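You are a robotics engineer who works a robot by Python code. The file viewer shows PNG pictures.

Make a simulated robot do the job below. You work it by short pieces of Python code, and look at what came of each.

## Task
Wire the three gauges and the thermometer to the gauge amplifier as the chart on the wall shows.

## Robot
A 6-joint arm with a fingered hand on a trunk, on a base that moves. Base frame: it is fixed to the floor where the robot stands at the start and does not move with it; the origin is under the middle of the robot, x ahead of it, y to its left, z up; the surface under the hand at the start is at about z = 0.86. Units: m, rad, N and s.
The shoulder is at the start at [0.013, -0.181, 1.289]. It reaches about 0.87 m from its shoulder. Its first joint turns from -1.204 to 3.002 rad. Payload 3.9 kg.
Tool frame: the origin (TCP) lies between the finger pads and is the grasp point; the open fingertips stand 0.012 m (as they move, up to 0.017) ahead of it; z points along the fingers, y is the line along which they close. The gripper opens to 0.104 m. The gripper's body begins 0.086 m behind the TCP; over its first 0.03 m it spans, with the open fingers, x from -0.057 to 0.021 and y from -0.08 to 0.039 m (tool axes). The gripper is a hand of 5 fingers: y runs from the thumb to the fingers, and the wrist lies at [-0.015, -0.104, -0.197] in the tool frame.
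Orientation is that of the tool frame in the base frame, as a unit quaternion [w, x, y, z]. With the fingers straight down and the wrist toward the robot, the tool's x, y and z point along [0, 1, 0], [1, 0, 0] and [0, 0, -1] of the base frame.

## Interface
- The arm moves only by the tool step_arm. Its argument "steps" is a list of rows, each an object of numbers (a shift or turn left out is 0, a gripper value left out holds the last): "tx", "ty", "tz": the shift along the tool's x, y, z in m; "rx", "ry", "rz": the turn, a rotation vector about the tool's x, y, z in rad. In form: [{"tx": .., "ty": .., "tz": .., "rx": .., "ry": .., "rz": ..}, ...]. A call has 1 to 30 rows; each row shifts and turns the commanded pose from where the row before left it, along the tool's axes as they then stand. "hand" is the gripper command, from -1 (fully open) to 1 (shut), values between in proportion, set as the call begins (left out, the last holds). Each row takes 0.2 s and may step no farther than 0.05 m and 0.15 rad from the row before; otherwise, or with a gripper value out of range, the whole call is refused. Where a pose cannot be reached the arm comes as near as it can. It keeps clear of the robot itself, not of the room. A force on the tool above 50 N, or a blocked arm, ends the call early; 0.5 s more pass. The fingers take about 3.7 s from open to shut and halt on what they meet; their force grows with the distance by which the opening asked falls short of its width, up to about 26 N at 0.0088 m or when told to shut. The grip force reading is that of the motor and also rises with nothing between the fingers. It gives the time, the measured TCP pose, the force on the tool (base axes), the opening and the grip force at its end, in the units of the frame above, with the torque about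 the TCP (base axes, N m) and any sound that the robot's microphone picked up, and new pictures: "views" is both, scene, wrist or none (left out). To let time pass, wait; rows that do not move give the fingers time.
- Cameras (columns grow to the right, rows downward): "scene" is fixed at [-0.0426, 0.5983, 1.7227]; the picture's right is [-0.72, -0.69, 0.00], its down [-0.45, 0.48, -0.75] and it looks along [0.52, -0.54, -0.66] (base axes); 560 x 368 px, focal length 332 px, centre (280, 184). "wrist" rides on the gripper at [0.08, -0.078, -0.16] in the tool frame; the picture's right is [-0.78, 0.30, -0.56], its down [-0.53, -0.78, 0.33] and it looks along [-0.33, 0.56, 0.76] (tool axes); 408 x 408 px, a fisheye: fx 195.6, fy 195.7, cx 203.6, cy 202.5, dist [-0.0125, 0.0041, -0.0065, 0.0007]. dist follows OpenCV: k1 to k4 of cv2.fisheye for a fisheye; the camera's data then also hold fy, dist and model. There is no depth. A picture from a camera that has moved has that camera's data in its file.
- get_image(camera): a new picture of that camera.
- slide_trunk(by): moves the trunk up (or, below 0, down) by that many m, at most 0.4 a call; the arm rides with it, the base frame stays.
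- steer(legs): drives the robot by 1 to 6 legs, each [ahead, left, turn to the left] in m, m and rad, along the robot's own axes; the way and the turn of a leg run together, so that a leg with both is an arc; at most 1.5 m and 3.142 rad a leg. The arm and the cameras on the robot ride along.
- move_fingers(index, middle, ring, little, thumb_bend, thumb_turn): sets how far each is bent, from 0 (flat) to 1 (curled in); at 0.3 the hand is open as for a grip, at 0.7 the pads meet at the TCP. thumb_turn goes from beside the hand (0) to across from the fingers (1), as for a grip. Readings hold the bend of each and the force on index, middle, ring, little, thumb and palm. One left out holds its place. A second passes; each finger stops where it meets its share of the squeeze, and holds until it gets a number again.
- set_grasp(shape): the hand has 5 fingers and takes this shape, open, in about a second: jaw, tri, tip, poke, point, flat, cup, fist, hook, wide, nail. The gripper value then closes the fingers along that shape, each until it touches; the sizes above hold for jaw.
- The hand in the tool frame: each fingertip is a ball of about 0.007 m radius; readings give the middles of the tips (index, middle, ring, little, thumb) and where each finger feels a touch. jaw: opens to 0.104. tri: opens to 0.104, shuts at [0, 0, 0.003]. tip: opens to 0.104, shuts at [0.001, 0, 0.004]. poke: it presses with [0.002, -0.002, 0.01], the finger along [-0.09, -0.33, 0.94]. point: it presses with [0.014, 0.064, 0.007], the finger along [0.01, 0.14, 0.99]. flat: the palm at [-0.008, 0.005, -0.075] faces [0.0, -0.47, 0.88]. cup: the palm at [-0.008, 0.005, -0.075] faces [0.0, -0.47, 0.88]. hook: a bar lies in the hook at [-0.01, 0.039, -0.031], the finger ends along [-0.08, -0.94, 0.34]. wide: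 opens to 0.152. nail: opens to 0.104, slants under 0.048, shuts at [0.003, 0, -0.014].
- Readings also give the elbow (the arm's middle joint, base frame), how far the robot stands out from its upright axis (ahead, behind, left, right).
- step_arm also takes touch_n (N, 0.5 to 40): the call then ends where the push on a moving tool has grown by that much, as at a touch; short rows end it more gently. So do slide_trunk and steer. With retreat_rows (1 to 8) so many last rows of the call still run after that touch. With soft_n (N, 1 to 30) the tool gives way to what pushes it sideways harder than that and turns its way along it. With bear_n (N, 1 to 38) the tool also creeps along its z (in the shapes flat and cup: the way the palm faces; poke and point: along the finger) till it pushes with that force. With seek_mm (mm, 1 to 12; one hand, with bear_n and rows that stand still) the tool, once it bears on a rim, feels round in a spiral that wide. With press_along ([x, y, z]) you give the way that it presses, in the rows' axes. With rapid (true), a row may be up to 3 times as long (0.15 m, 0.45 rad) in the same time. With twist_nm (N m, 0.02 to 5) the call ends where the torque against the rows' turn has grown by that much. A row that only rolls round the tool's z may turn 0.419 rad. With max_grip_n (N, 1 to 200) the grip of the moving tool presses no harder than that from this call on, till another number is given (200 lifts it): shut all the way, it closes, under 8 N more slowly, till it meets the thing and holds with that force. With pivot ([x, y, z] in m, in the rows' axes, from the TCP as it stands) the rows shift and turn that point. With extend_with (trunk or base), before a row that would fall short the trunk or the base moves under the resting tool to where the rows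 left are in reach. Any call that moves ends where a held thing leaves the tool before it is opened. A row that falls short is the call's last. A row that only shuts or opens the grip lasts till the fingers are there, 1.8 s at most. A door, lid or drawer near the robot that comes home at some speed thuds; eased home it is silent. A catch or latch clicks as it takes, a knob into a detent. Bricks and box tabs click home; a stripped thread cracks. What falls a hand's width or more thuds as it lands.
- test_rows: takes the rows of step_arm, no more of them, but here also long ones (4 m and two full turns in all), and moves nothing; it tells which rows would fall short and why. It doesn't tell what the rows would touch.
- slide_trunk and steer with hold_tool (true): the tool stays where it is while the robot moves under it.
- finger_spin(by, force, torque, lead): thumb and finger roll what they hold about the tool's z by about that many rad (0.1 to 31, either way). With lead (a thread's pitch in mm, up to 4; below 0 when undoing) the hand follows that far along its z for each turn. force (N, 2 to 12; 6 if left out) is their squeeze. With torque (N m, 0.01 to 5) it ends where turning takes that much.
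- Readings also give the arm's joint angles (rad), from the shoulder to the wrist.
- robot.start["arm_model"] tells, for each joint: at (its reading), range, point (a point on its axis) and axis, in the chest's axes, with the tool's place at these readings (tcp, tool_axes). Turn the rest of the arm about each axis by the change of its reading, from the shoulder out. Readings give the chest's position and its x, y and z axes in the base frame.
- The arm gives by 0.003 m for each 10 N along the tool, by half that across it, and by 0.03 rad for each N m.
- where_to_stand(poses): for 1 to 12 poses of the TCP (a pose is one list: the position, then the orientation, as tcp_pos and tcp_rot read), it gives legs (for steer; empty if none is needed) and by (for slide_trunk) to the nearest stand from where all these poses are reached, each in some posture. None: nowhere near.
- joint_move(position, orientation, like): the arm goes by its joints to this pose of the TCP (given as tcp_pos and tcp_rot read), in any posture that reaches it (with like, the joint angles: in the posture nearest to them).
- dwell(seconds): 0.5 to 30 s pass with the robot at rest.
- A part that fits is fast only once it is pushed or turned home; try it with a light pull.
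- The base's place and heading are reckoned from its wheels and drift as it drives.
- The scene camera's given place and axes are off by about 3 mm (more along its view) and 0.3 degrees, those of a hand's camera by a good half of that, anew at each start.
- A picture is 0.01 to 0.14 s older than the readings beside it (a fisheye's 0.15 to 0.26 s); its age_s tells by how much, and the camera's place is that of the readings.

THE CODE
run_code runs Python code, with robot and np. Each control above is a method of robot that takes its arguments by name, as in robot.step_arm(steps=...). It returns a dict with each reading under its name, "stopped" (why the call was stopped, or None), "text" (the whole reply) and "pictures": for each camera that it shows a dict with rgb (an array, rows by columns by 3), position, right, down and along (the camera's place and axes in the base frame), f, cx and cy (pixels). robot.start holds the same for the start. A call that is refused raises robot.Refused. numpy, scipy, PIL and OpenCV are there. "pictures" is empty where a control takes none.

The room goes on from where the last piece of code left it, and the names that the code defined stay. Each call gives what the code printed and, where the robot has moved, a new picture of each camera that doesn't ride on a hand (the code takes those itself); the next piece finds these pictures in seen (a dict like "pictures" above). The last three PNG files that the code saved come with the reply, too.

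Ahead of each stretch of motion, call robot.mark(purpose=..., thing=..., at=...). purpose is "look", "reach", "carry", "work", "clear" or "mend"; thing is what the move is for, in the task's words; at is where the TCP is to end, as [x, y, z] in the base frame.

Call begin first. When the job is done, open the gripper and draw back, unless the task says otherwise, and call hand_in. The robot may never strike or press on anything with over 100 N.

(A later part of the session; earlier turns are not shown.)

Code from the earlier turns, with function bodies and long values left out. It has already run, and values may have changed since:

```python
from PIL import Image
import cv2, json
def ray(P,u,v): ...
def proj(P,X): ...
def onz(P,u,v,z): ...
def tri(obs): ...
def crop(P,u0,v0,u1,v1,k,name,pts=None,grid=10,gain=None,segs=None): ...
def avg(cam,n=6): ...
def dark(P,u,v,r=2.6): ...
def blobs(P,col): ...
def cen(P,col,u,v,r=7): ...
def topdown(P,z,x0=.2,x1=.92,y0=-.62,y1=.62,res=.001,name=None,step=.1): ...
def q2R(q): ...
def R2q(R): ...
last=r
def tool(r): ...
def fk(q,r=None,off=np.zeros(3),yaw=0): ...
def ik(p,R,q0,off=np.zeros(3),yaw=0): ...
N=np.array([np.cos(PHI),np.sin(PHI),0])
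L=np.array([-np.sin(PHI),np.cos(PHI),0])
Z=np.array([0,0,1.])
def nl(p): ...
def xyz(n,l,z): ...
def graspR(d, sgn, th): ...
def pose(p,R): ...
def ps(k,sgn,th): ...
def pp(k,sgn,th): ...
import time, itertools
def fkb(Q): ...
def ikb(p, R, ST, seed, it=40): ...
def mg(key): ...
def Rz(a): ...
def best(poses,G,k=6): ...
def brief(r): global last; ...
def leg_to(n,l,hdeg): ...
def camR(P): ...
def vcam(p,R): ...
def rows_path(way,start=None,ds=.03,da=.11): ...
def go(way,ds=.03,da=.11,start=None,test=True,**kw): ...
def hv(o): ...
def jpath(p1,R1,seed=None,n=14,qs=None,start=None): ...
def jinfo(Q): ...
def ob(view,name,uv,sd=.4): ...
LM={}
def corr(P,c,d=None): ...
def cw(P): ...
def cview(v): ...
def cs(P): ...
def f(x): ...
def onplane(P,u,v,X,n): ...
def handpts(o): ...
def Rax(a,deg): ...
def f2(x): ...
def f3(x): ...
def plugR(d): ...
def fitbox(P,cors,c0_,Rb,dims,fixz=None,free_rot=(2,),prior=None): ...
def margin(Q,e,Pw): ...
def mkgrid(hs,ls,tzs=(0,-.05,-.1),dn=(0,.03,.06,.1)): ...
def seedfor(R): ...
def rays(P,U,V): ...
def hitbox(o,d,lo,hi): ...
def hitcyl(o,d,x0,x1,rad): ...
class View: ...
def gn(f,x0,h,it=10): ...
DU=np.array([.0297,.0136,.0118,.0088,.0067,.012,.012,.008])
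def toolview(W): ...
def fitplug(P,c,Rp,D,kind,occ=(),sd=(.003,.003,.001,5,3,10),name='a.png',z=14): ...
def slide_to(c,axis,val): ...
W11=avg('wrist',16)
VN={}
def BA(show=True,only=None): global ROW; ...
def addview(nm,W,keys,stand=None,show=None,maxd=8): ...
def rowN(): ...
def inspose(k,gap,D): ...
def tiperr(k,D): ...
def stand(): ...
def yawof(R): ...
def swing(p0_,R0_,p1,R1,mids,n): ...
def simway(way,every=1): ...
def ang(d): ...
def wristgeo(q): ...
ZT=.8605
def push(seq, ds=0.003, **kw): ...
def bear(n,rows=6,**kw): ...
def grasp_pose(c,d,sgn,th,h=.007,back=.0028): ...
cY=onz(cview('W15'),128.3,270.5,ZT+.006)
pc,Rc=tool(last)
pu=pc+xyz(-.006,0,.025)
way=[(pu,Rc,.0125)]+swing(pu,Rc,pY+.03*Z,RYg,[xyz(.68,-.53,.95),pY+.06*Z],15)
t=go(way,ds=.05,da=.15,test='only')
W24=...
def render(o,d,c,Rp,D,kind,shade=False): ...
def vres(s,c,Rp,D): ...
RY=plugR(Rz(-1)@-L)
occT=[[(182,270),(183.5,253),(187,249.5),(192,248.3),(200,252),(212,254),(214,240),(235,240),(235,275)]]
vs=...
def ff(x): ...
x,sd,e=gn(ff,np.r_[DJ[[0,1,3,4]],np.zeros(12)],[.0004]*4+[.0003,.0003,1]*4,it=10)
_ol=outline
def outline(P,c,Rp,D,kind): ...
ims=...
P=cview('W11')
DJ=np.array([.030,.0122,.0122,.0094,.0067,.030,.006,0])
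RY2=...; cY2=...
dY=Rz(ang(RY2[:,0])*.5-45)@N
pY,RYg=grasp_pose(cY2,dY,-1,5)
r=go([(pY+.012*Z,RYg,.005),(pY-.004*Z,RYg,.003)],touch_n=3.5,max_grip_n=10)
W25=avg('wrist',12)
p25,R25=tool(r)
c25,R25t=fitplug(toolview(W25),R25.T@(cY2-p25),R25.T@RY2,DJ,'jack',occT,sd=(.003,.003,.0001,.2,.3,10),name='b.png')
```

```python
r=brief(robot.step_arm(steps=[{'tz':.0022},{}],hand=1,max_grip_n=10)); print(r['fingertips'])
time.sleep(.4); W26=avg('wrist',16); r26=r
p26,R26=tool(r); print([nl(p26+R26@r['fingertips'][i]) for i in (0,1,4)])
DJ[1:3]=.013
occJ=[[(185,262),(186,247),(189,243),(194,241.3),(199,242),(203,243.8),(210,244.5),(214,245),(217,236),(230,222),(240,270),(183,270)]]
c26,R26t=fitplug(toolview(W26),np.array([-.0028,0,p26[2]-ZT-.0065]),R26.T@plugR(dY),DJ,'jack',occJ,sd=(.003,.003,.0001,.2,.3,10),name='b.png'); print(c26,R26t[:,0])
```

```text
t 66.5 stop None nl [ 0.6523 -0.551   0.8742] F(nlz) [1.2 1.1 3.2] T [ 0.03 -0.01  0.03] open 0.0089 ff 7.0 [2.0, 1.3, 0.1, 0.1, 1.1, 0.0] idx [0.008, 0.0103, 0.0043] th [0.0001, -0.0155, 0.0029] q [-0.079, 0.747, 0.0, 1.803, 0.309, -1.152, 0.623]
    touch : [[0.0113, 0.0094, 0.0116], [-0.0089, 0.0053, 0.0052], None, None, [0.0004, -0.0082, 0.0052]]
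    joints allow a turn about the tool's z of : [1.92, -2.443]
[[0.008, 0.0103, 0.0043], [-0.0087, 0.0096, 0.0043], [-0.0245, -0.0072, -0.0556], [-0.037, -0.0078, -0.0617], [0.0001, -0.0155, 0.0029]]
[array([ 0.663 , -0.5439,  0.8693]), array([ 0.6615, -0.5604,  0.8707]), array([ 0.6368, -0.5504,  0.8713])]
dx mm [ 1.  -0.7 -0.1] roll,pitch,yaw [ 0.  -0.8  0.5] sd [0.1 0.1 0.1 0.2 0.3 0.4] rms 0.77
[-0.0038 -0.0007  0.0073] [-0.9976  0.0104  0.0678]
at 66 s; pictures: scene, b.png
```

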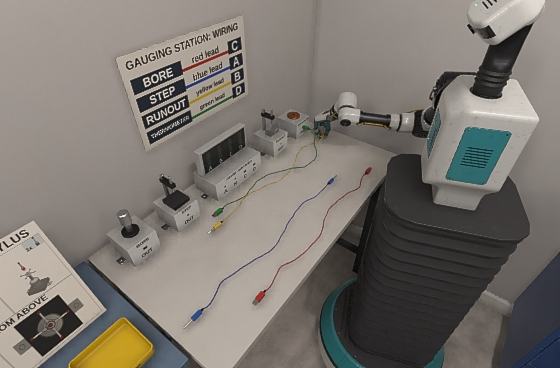

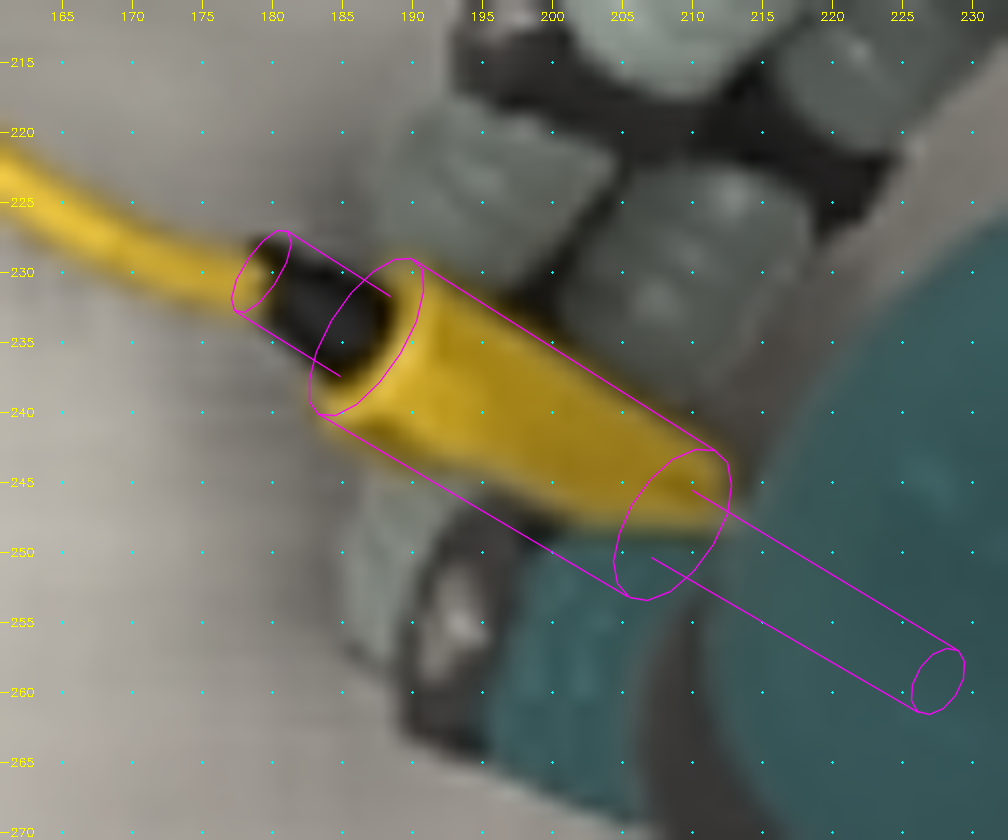

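```python
r=brief(robot.step_arm(steps=[{}]*2)); print(r['fingertips'])
time.sleep(.4); W27=avg('wrist',16); r27=r
p27,R27=tool(r)
occJ=[[(185,262),(186,248),(189,244),(194,242.3),(199,243),(203,245),(210,245.5),(213,246),(217,236),(230,222),(240,270),(183,270)]]
c27,R27t=fitplug(toolview(W27),np.array([-.003,-.001,.0063]),R27.T@plugR(dY),DJ,'jack',occJ,sd=(.003,.003,.0001,.2,.3,10),name='b.png'); print(c27,R27t[:,0])
```

```text
t 67.4 stop None nl [ 0.652  -0.5514  0.8739] F(nlz) [ 0.4 -0.6  4.1] T [ 0.05 -0.06 -0.04] open 0.01 ff 10.3 [8.5, 4.0, 0.0, 0.0, 8.6, 0.0] idx [0.0093, 0.0098, 0.0038] th [0.0001, -0.0131, 0.0028] q [-0.079, 0.747, 0.0, 1.803, 0.309, -1.152, 0.623]
    mean force : [0.33, 0.34, 3.35]
    touch : [[0.0105, 0.0063, 0.0066], [-0.0079, 0.0059, 0.0044], None, None, [-0.0002, -0.0086, 0.0037]]
    joints allow a turn about the tool's z of : [1.92, -2.443]
[[0.0093, 0.0098, 0.0038], [-0.0083, 0.0112, 0.0027], [-0.0244, -0.0078, -0.0625], [-0.0366, -0.0073, -0.0686], [0.0001, -0.0131, 0.0028]]
dx mm [ 0.4 -1.8  0. ] roll,pitch,yaw [-0.  -1.  -4.6] sd [0.1 0.1 0.1 0.2 0.3 0.4] rms 0.82
[-0.0034 -0.0028  0.0063] [-0.9948 -0.0782  0.065 ]
at 67 s; pictures: scene, b.png
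```

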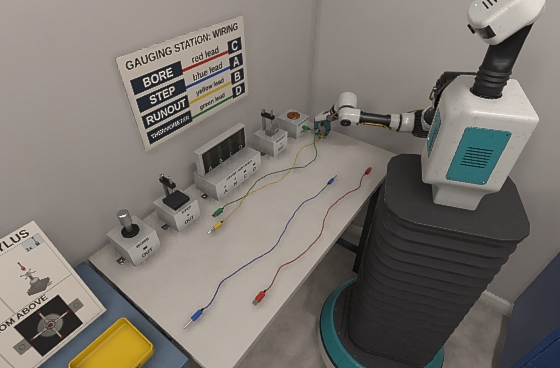

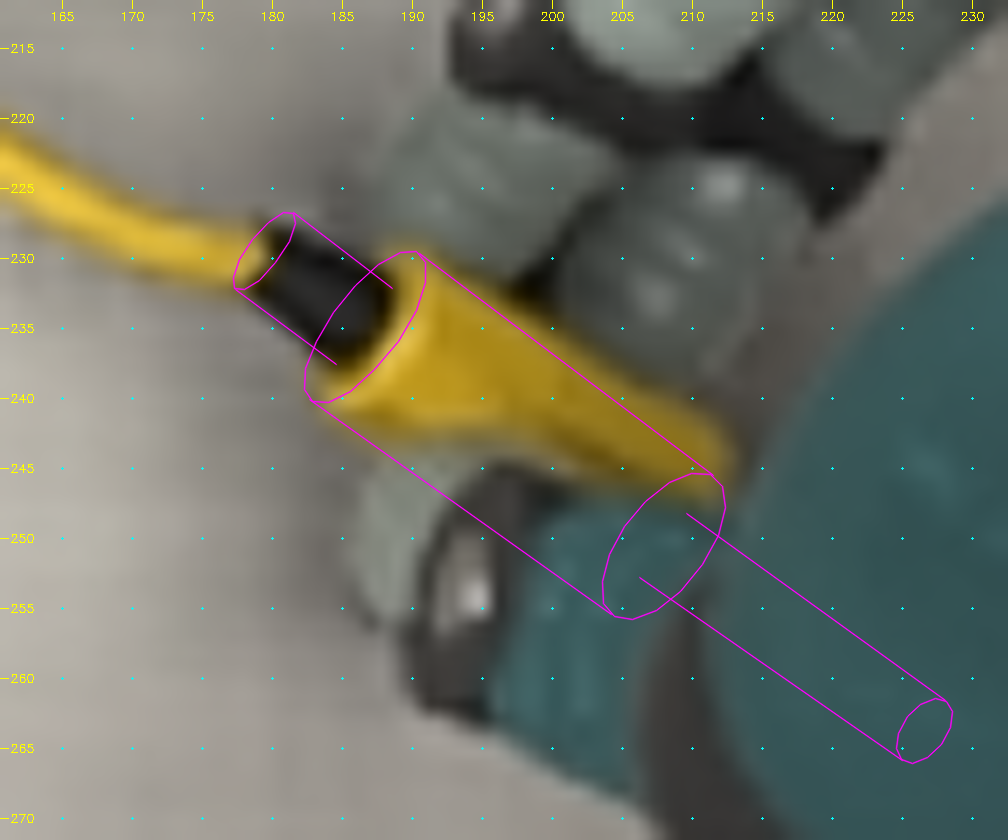

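```python
cP=np.array([-.0032,-.001,.0063]); RP=R27.T@plugR(dY)
pB,RB=inspose('RUN',.012,DJ); pA,_=inspose('RUN',.026,DJ)
robot.mark(purpose='carry',thing='yellow lead, plug to the RUNOUT gauge',at=inspose('RUN',-.03,DJ)[0].tolist())
pu=p27+.016*Z
way=[(pu,R27,.008)]+swing(pu,R27,pA,RB,[xyz(.645,-.55,.96),xyz(.62,-.44,.95),xyz(.63,-.345,.912)],20)+[(pB,RB,.005)]
t=go(way,ds=.05,da=.15,test='only')
if 'every row' in t['text']:
    r=go(way,ds=.05,da=.15,test=False); e=tiperr('RUN',DJ); print(r['fingertips'])
    time.sleep(.4); W28=avg('wrist',20); r28=r; S28=avg('scene',4)
    crop(W28,0,0,408,408,3,'a.png',grid=20); crop(W28,160,213,232,273,14,'b.png',gain=(0,200),grid=5,segs=outline(toolview(W28),cP,RP,DJ,'jack'))
    crop(S28,255,105,335,185,12,'c.png')
```

```text
26 rows; every row is in reach
fingertips at the last pose, as now bent (base frame): [[0.696, -0.256, 0.903], [0.713, -0.252, 0.905], [0.726, -0.27, 0.972], [0.737, -0.268, 0.978], [0.708, -0.277, 0.904]]
t 73.5 stop None nl [ 0.6725 -0.3421  0.9084] F(nlz) [-0.1 -0.5  0.2] T [ 0.03 -0.02  0.01] open 0.009 ff 10.1 [5.0, 3.7, 0.0, 0.0, 8.4, 0.1] idx [0.0075, 0.0096, 0.0035] th [0.0001, -0.0131, 0.0028] q [0.51, 0.421, 0.0, 1.499, 0.991, -1.676, -1.11]
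    touch : [[0.0078, 0.0052, 0.0039], [-0.0086, 0.0049, 0.0048], None, None, [0.0002, -0.0085, 0.004]]
    joints allow a turn about the tool's z of : [3.316, -0.524]
tip in socket frame mm [-12.4   2.1  -3.7] angles [-0.1  0.3  0.1]
[[0.0075, 0.0096, 0.0035], [-0.0083, 0.0111, 0.004], [-0.0255, -0.0035, -0.0664], [-0.037, -0.0059, -0.0713], [0.0001, -0.0131, 0.0028]]
at 74 s; pictures: scene, a.png, b.png, c.png
```

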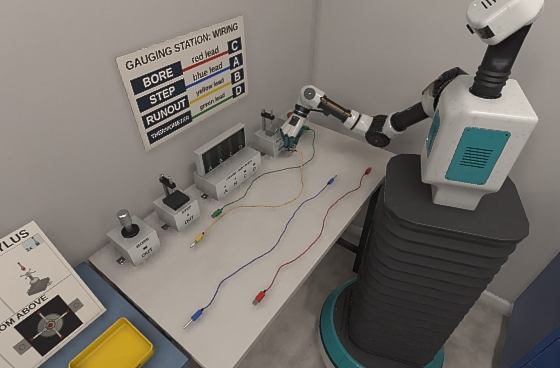

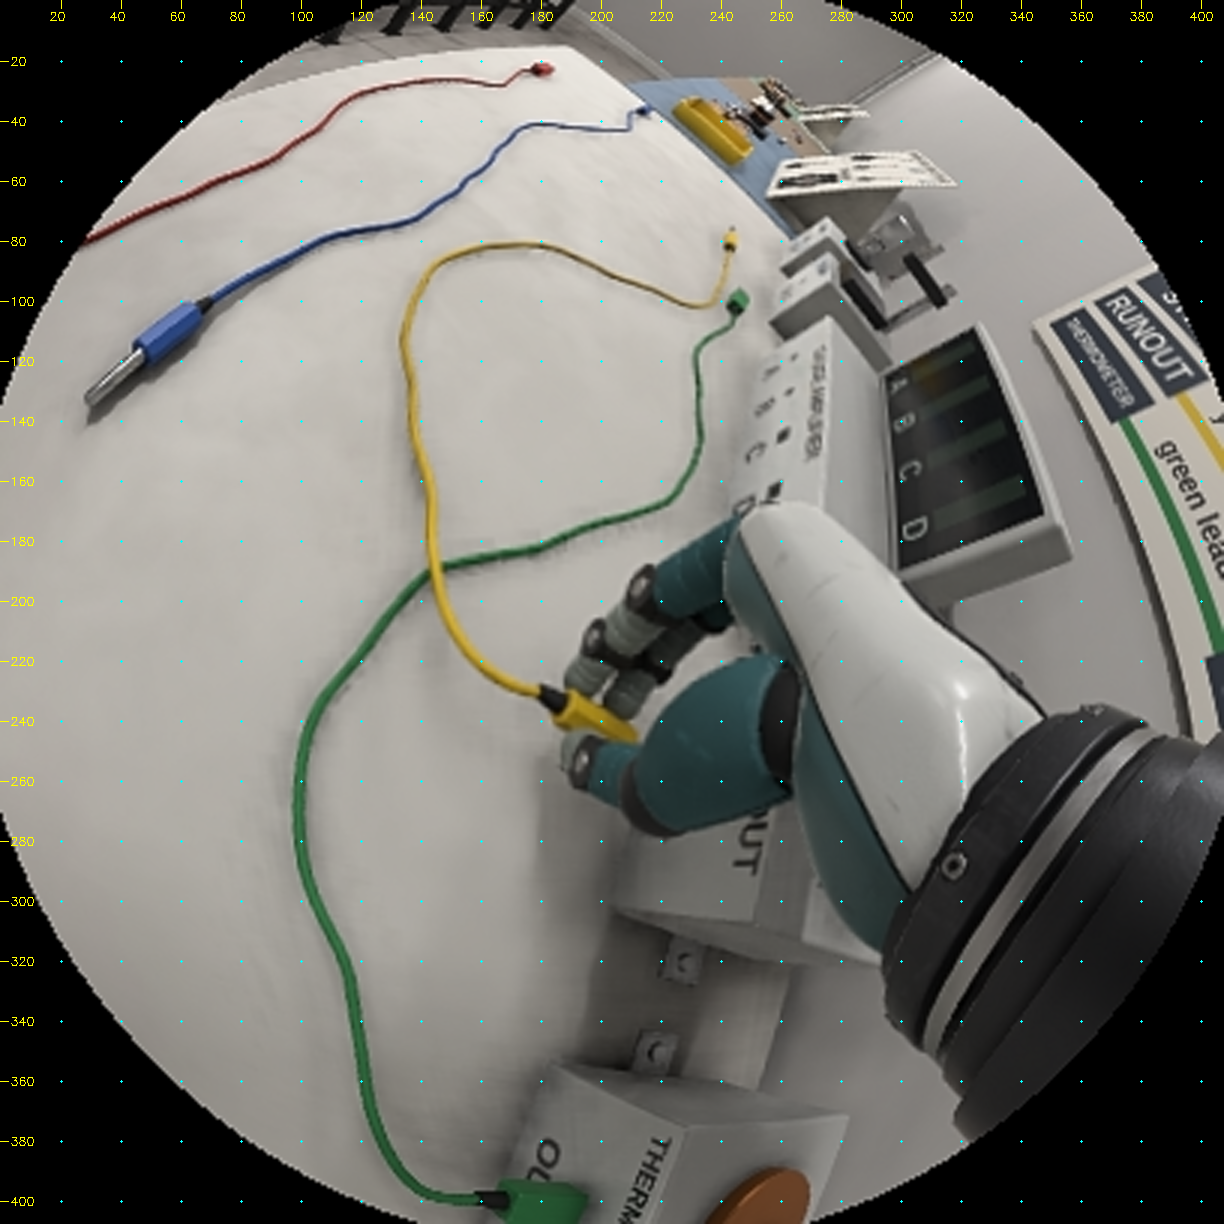

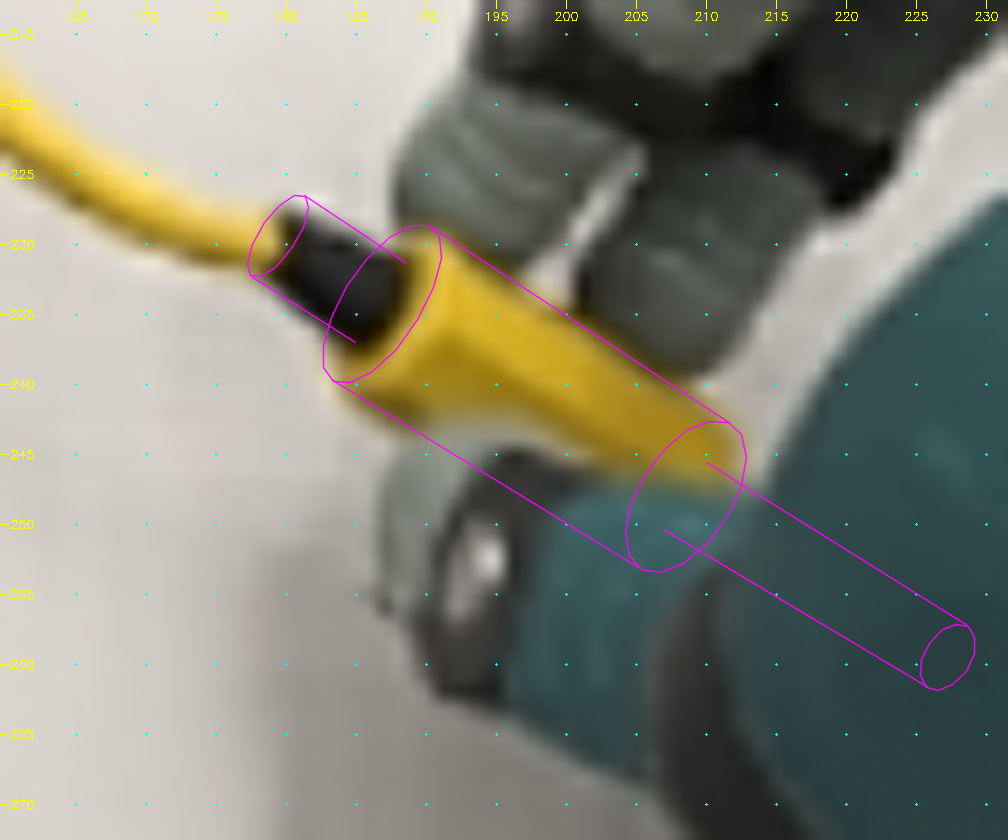

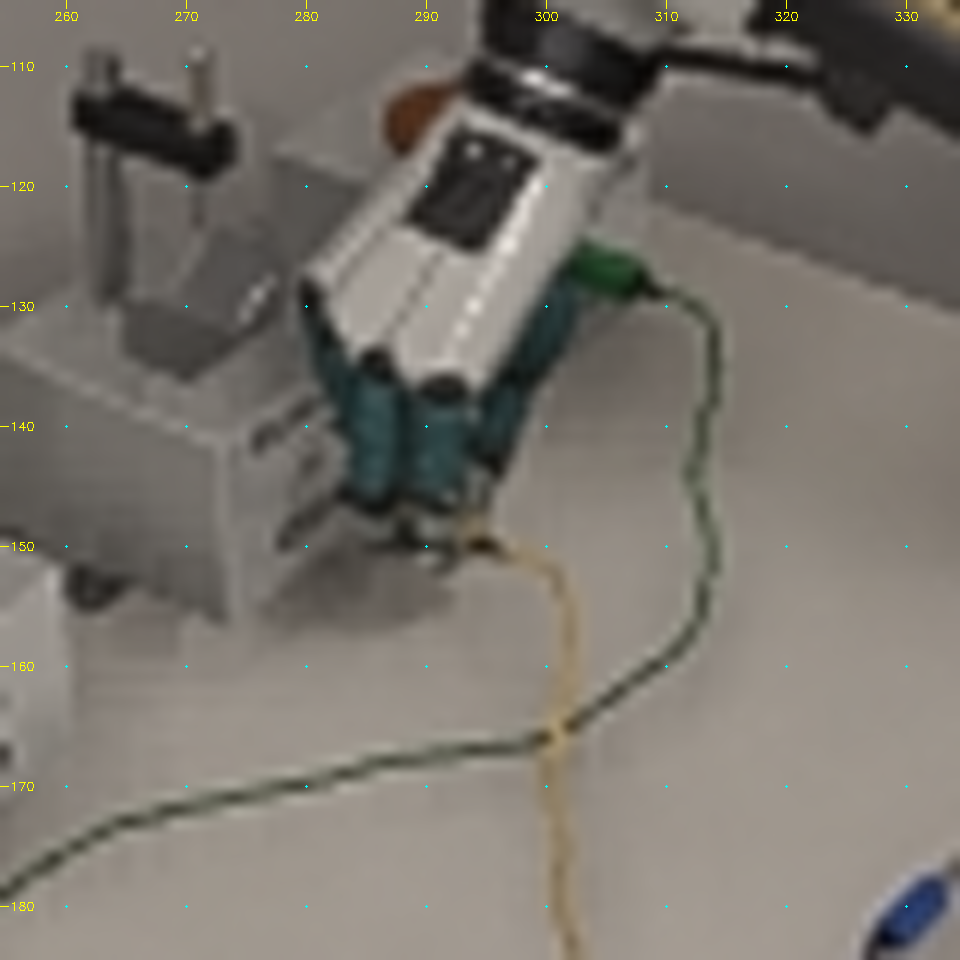

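```python
from scipy.ndimage import map_coordinates
def score(W,col):
    im=W['rgb']; r_,g,b=im[...,0],im[...,1],im[...,2]
    return {'yellow':(r_+g)/2-b,'blue':b-(r_+g)/2,'red':r_-(g+b)/2,'green':g-(r_+b)/2,'lum':im.mean(2)}[col]
def edge(S,a,b):
    t=np.linspace(0,1,121); a=np.array(a,float); b=np.array(b,float); pts=a+np.outer(t,b-a)
    v=map_coordinates(S,[pts[:,1],pts[:,0]],order=3); g=np.abs(np.gradient(v)); g=np.clip(g-.35*g.max(),0,None)**2
    return a+(b-a)*(g@t)/g.sum()
for nm,W in [('W25',W25),('W27',W27),('W28',W28)]:
    S=score(W,'yellow'); Lm=score(W,'lum')
    print(nm,'relief/body',edge(Lm,(185,233),(190.5,236)).round(2),edge(S,(185,233),(190.5,236)).round(2),'cable/relief',edge(Lm,(176.5,229),(182,231.5)).round(2),'front',edge(S,(209,244.5),(215,246)).round(2),'top1',edge(S,(194,235),(197,230)).round(2),'top2',edge(S,(206.5,242.5),(209.5,237.5)).round(2),'relief low',edge(Lm,(181.5,232.5),(178.5,237)).round(2),'up',edge(Lm,(182.5,231),(184.5,226)).round(2))
o=addview('W28',W28,['C','B','A']); ob('W28','runBR',(203.5,303.7),.8); ob('W28','runTR',(250.5,307),.8); ob('W28','thBL',(184,353.7),.8); ob('W28','thTL',(228.7,375.3),.8)
BA(only=['RUN','A','B','C','D']); print(VN['W28']); e=tiperr('RUN',DJ)
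```

```text
W25 relief/body [188.14 234.71] [187.99 234.63] cable/relief [179.08 230.17] front [211.86 245.21] top1 [195.32 232.8 ] top2 [207.73 240.45] relief low [180.2  234.46] up [183.41 228.71]
W27 relief/body [188.5  234.91] [188.29 234.8 ] cable/relief [179.35 230.29] front [212.27 245.32] top1 [195.44 232.6 ] top2 [207.96 240.07] relief low [180.2  234.45] up [183.32 228.96]
W28 relief/body [188.55 234.94] [188.36 234.83] cable/relief [179.47 230.35] front [212.04 245.26] top1 [195.38 232.71] top2 [207.82 240.31] relief low [180.24 234.4 ] up [183.34 228.89]
W28 C [260.57 144.71] vs [260.33 144.43] r 5.3
W28 B [262.66 130.12] vs [262.4  129.93] r 3.1
W28 A [264.14 118.65] vs [263.95 118.22] r 2.9
W0 {'thBL': (-0.8, 1.5)}
W7 {'RUN': (-0.0, -0.5), 'D': (-0.0, 0.9)}
W10 {'runBL': (-1.2, 1.6)}
W16 {'thTL': (1.7, -0.7)}
W24 {'knob': (0.1, 1.4)}
W28 {'runBR': (-2.1, -1.9)}
mount [ 0.0013  0.0002 -0.0005 -0.0033  0.0027 -0.003 ] [0.0004 0.0004 0.0006 0.0016 0.0013 0.0015] row 0.65 [0.7304 0.9057] table z 0.863
RUN [ 0.7339 -0.3447  0.9058] [0.4 0.5 0.6]
A [ 0.7305 -0.0031  0.9055] [1.  1.3 0.7]
B [ 0.7311 -0.0578  0.9056] [0.9 1.2 0.7]
C [ 0.7317 -0.1125  0.9057] [0.8 0.9 0.6]
D [ 0.7324 -0.1671  0.9058] [0.7 0.8 0.6]
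[-0.0002 -0.0003  0.0002  0.0004 -0.0002  0.0002]
tip in socket frame mm [-12.7   2.5  -3.7] angles [-0.1  0.3  0.2]
at 74 s; pictures: none, as the robot has not moved
```

```python
robot.mark(purpose='work',thing='yellow lead, plug into the RUNOUT gauge',at=inspose('RUN',-.03,DJ)[0].tolist())
r=push([(.005,-.0023,.0037),(.038,-.0023,.0037)],ds=.003,touch_n=4); e=tiperr('RUN',DJ); print(r['fingertips'])
time.sleep(.4); W29=avg('wrist',10); crop(W29,160,213,232,273,14,'b.png',gain=(0,200),grid=5,segs=outline(toolview(W29),cP,RP,DJ,'jack'))
```

```text
t 76.6 stop stopped in row 13: the force on the tool changed by as much as was asked; the commanded pose now lies on the row's line, as far along as the tool got nl [ 0.6972 -0.3431  0.9123] F(nlz) [-0.2 -0.4 -0.5] T [-0.01 -0.01  0.02] open 0.0096 ff 10.3 [4.6, 4.0, 0.0, 0.0, 8.0, 0.1] idx [0.0089, 0.0098, 0.0034] th [0.0001, -0.0131, 0.0028] q [0.604, 0.405, 0.0, 1.36, 0.962, -1.676, -1.173]
    touch : [[0.0088, 0.005, 0.0037], [-0.0091, 0.0066, 0.0046], None, None, [0.0003, -0.0081, 0.0038]]
    joints allow a turn about the tool's z of : [4.014, -1.047]
    stopped in row 13 : the force on the tool changed by as much as was asked; the commanded pose now lies on the row's line, as far along as the tool got
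tip in socket frame mm [12.1  1.3  0.2] angles [-0.1  0.3  0.3]
[[0.0089, 0.0098, 0.0034], [-0.0083, 0.0111, 0.004], [-0.0255, -0.0035, -0.0664], [-0.037, -0.0059, -0.0713], [0.0001, -0.0131, 0.0028]]
at 77 s; pictures: scene, b.png
```

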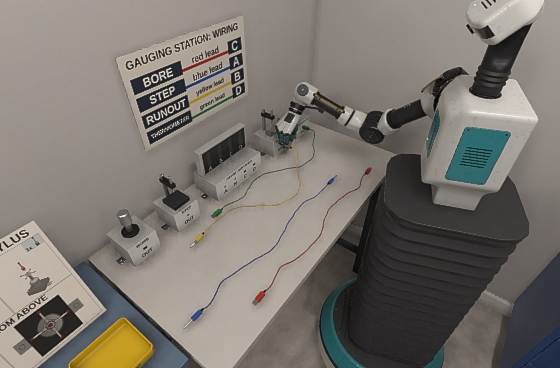

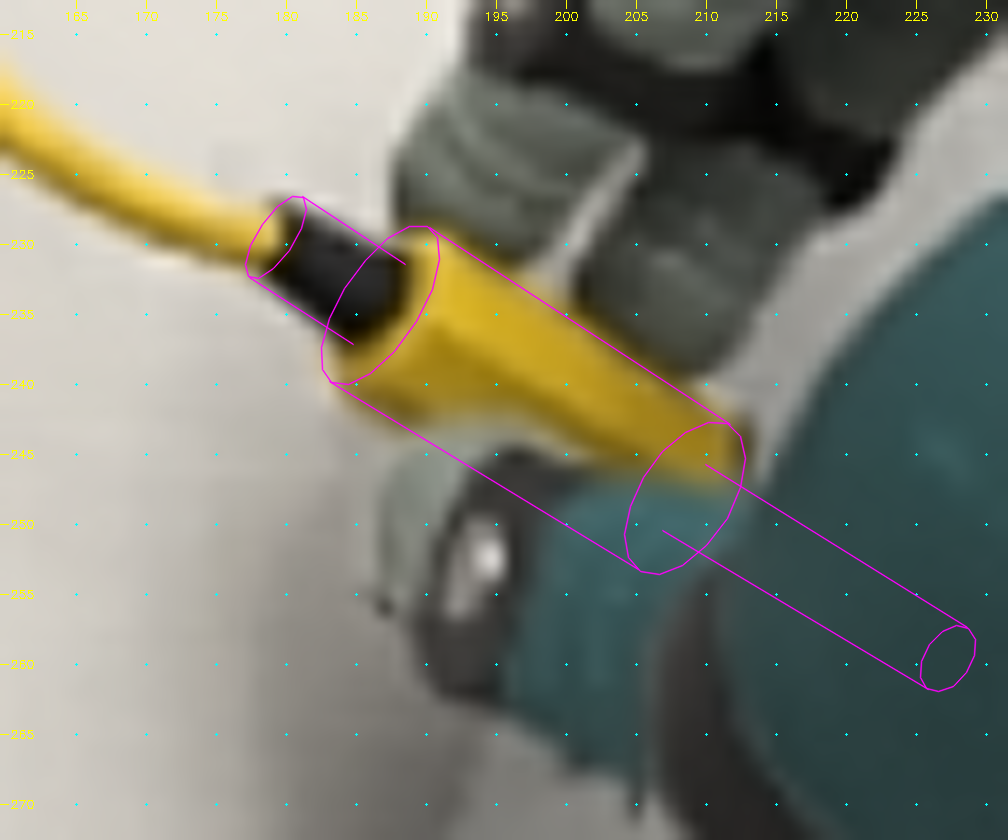

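```python
r=bear(17,10,max_grip_n=18,hand=1); e=tiperr('RUN',DJ); print(r['fingertips'])
time.sleep(.4); W30=avg('wrist',10); crop(W30,160,213,232,273,14,'b.png',gain=(0,200),grid=5,segs=outline(cw(W30),LM['RUN']-rowN()*.015,plugR(rowN()),DJ,'jack'))
```

```text
t 79.1 stop None nl [ 0.7095 -0.3447  0.9119] F(nlz) [-9.5  0.7  1.6] T [0.04 0.02 0.01] open 0.0088 ff 18.6 [8.4, 8.4, 0.0, 0.1, 14.7, 0.1] idx [0.0099, 0.0102, 0.0037] th [0.002, -0.0125, 0.003] q [0.667, 0.391, 0.0, 1.255, 0.941, -1.67, -1.22]
    mean force : [-7.61, 0.15, 0.67]
    touch : [[0.0104, 0.0062, 0.0041], [-0.0095, 0.0065, 0.0053], None, None, [0.0029, -0.0073, 0.0037]]
    joints allow a turn about the tool's z of : [3.665, -0.698]
tip in socket frame mm [24.3 -0.5 -0.4] angles [-0.2  0.6  0.3]
[[0.0099, 0.0102, 0.0037], [-0.0096, 0.0095, 0.0034], [-0.0255, -0.0035, -0.0664], [-0.0372, -0.0059, -0.0699], [0.002, -0.0125, 0.003]]
at 79 s; pictures: scene, b.png
```

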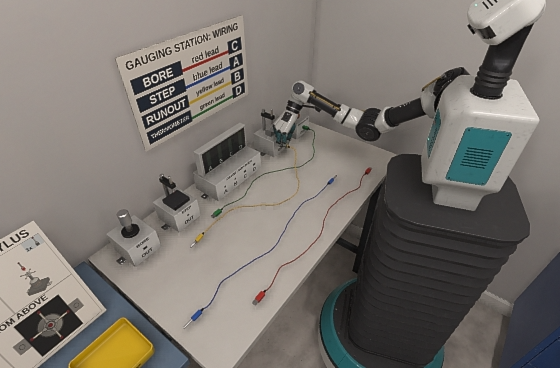

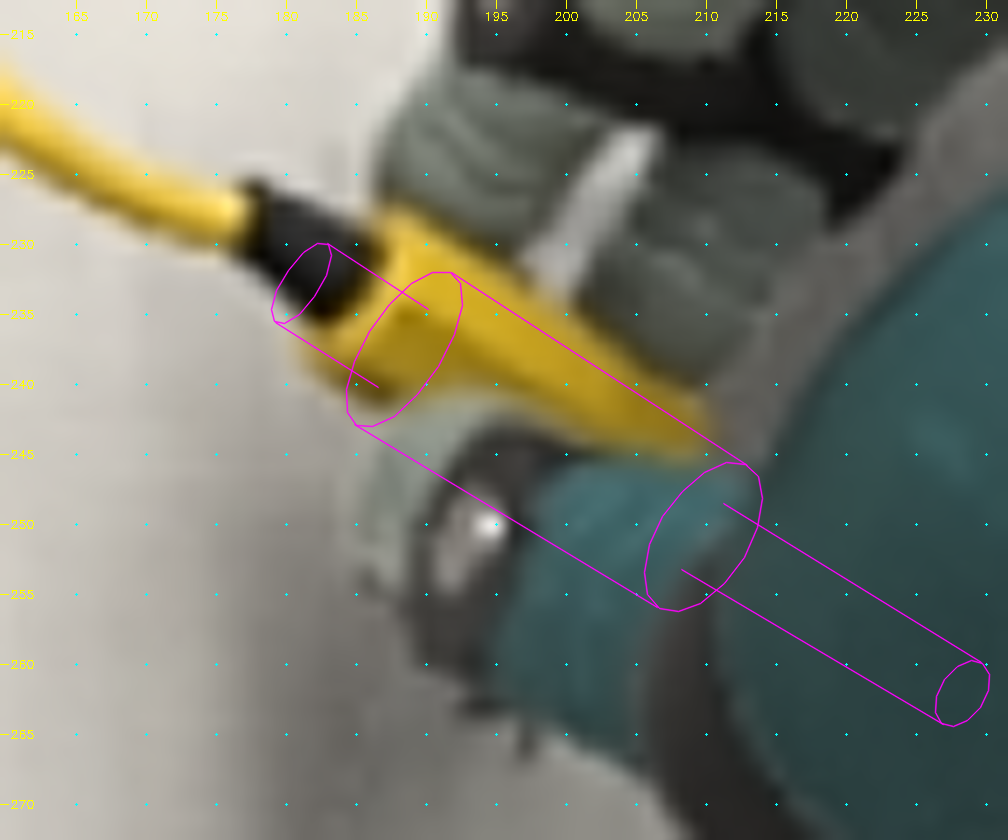

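```python
r=bear(19,9); e=tiperr('RUN',DJ); print(r['fingertips'])
time.sleep(.4); W30=avg('wrist',10); crop(W30,160,213,232,273,14,'b.png',gain=(0,200),grid=5,segs=outline(cw(W30),LM['RUN']-rowN()*.015,plugR(rowN()),DJ,'jack'))
```

```text
t 81.2 stop None nl [ 0.7185 -0.3435  0.9115] F(nlz) [-15.9   1.6   2.8] T [0.01 0.02 0.02] open 0.0083 ff 18.2 [8.3, 9.1, 0.1, 0.6, 14.3, 0.1] idx [0.0091, 0.0116, 0.004] th [0.0001, -0.0122, 0.002] q [0.716, 0.38, 0.0, 1.171, 0.925, -1.662, -1.258]
    mean force : [-11.35, -0.19, 1.53]
    touch : [[0.0096, 0.0063, 0.0049], [-0.0089, 0.0057, 0.0051], None, [-0.0493, 0.0134, -0.0422], [0.0005, -0.007, 0.0037]]
    joints allow a turn about the tool's z of : [3.665, -0.524]
    heard : snap
tip in socket frame mm [33.3  0.7 -1. ] angles [-0.2  0.8  0.4]
[[0.0091, 0.0116, 0.004], [-0.0096, 0.0093, 0.004], [-0.0255, -0.0035, -0.0664], [-0.0372, -0.0059, -0.0699], [0.0001, -0.0122, 0.002]]
at 81 s; pictures: scene, b.png
```

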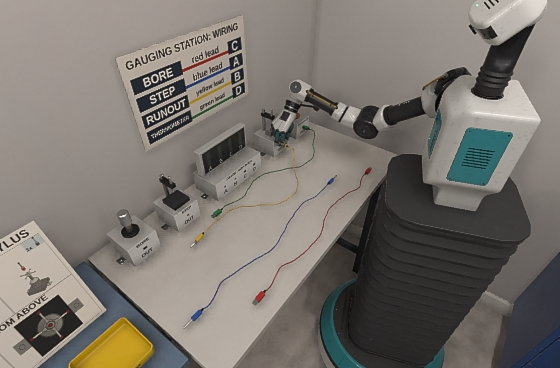

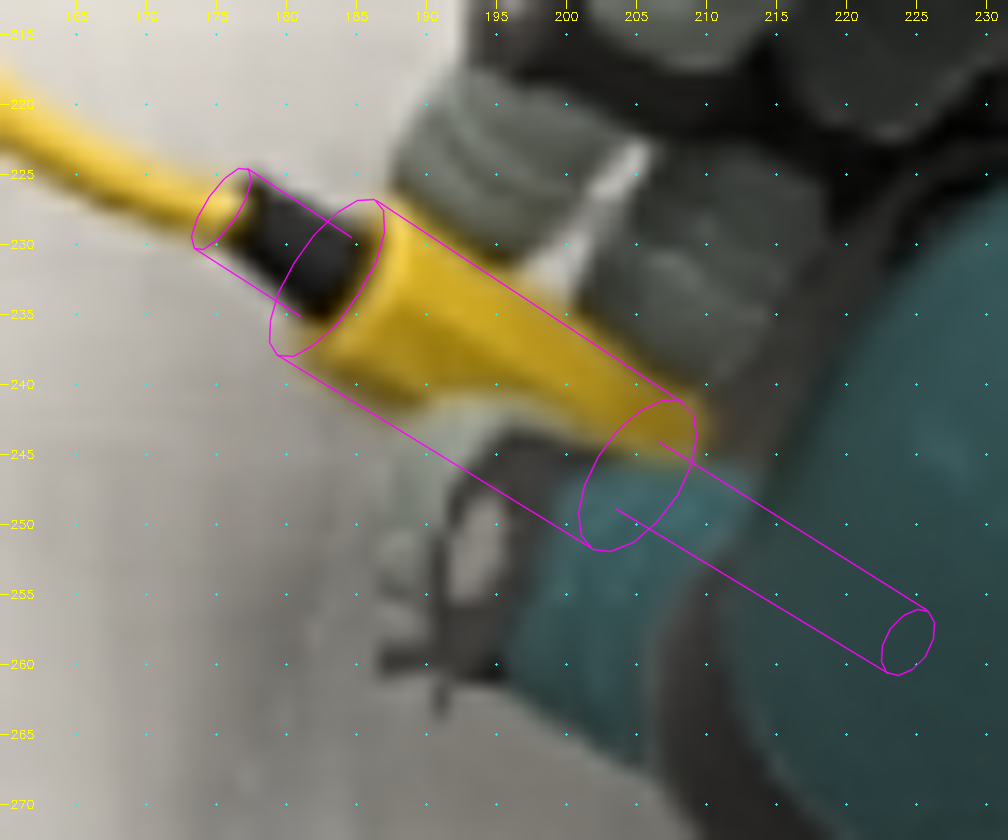

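```python
def pulltest(k,D,kind):
    f0=np.array(last['force'])@rowN(); d=-f0/1750
    r=push([(-d,0,0)],ds=.003); f1=np.array(r['force'])@rowN()
    if f1<2:
        kk=np.clip((f1-f0)/d,1200,2500); r=push([(-min(.005,(2.8-f1)/kk),0,0)],ds=.003)
    time.sleep(.4); W=avg('wrist',10); crop(W,160,213,232,273,14,'b.png',gain=(0,200),grid=5,segs=outline(cw(W),LM[k]-rowN()*.015,plugR(rowN()),D,kind))
    return r,W
r,W31=pulltest('RUN',DJ,'jack')
S31=cs(avg('scene',3)); im=topdown(S31,.867,name='a.png')
for col,uv in [('green',(217,212.5)),('yellow',(199,237.5)),('blue',(330.7,180.5)),('blue',(196,314.5)),('red',(368,170.5)),('red',(259.5,296))]:
    print(col,nl(onz(S31,*cen(S31,col,*uv,5),.868)))
P=cview('W28'); print(nl(onz(P,*cen(W28,'green',245.5,100,5),.867)),nl(onz(P,*cen(W28,'yellow',243,79.5,4),.867)),nl(onz(P,*cen(W28,'blue',55.5,111,12),.867)))
```

```text
t 82.4 stop None nl [ 0.7169 -0.343   0.9119] F(nlz) [0.3 3.1 1.1] T [ 0.04 -0.03  0.03] open 0.0088 ff 17.7 [9.0, 8.1, 0.0, 0.0, 14.8, 0.1] idx [0.0091, 0.0116, 0.004] th [-0.0003, -0.0108, 0.0021] q [0.684, 0.387, 0.0, 1.232, 0.929, -1.663, -1.234]
    touch : [[0.0094, 0.0059, 0.0059], [-0.0086, 0.0057, 0.005], None, None, [0.0004, -0.0061, 0.0033]]
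    joints allow a turn about the tool's z of : [3.665, -0.698]
t 82.8 stop None nl [ 0.7164 -0.3432  0.9118] F(nlz) [4.9 2.9 0.4] T [0.02 0.03 0.01] open 0.0088 ff 18.0 [9.1, 8.3, 0.0, 0.1, 14.8, 0.1] idx [0.0072, 0.0107, 0.0043] th [-0.0003, -0.0108, 0.0021] q [0.675, 0.389, 0.0, 1.246, 0.93, -1.662, -1.229]
    touch : [[0.0087, 0.0058, 0.0055], [-0.0094, 0.0063, 0.0056], None, None, [-0.0003, -0.0059, 0.004]]
    joints allow a turn about the tool's z of : [3.665, -0.698]
green [0.6886 0.0835 0.868 ]
yellow [0.6544 0.2002 0.868 ]
blue [ 0.4571 -0.3058  0.868 ]
blue [0.4614 0.3855 0.868 ]
red [ 0.3709 -0.4492  0.868 ]
red [0.362  0.2401 0.868 ]
[0.69  0.097 0.867] [0.6542 0.2131 0.867 ] [ 0.4577 -0.2999  0.867 ]
at 83 s; pictures: scene, b.png, a.png
```

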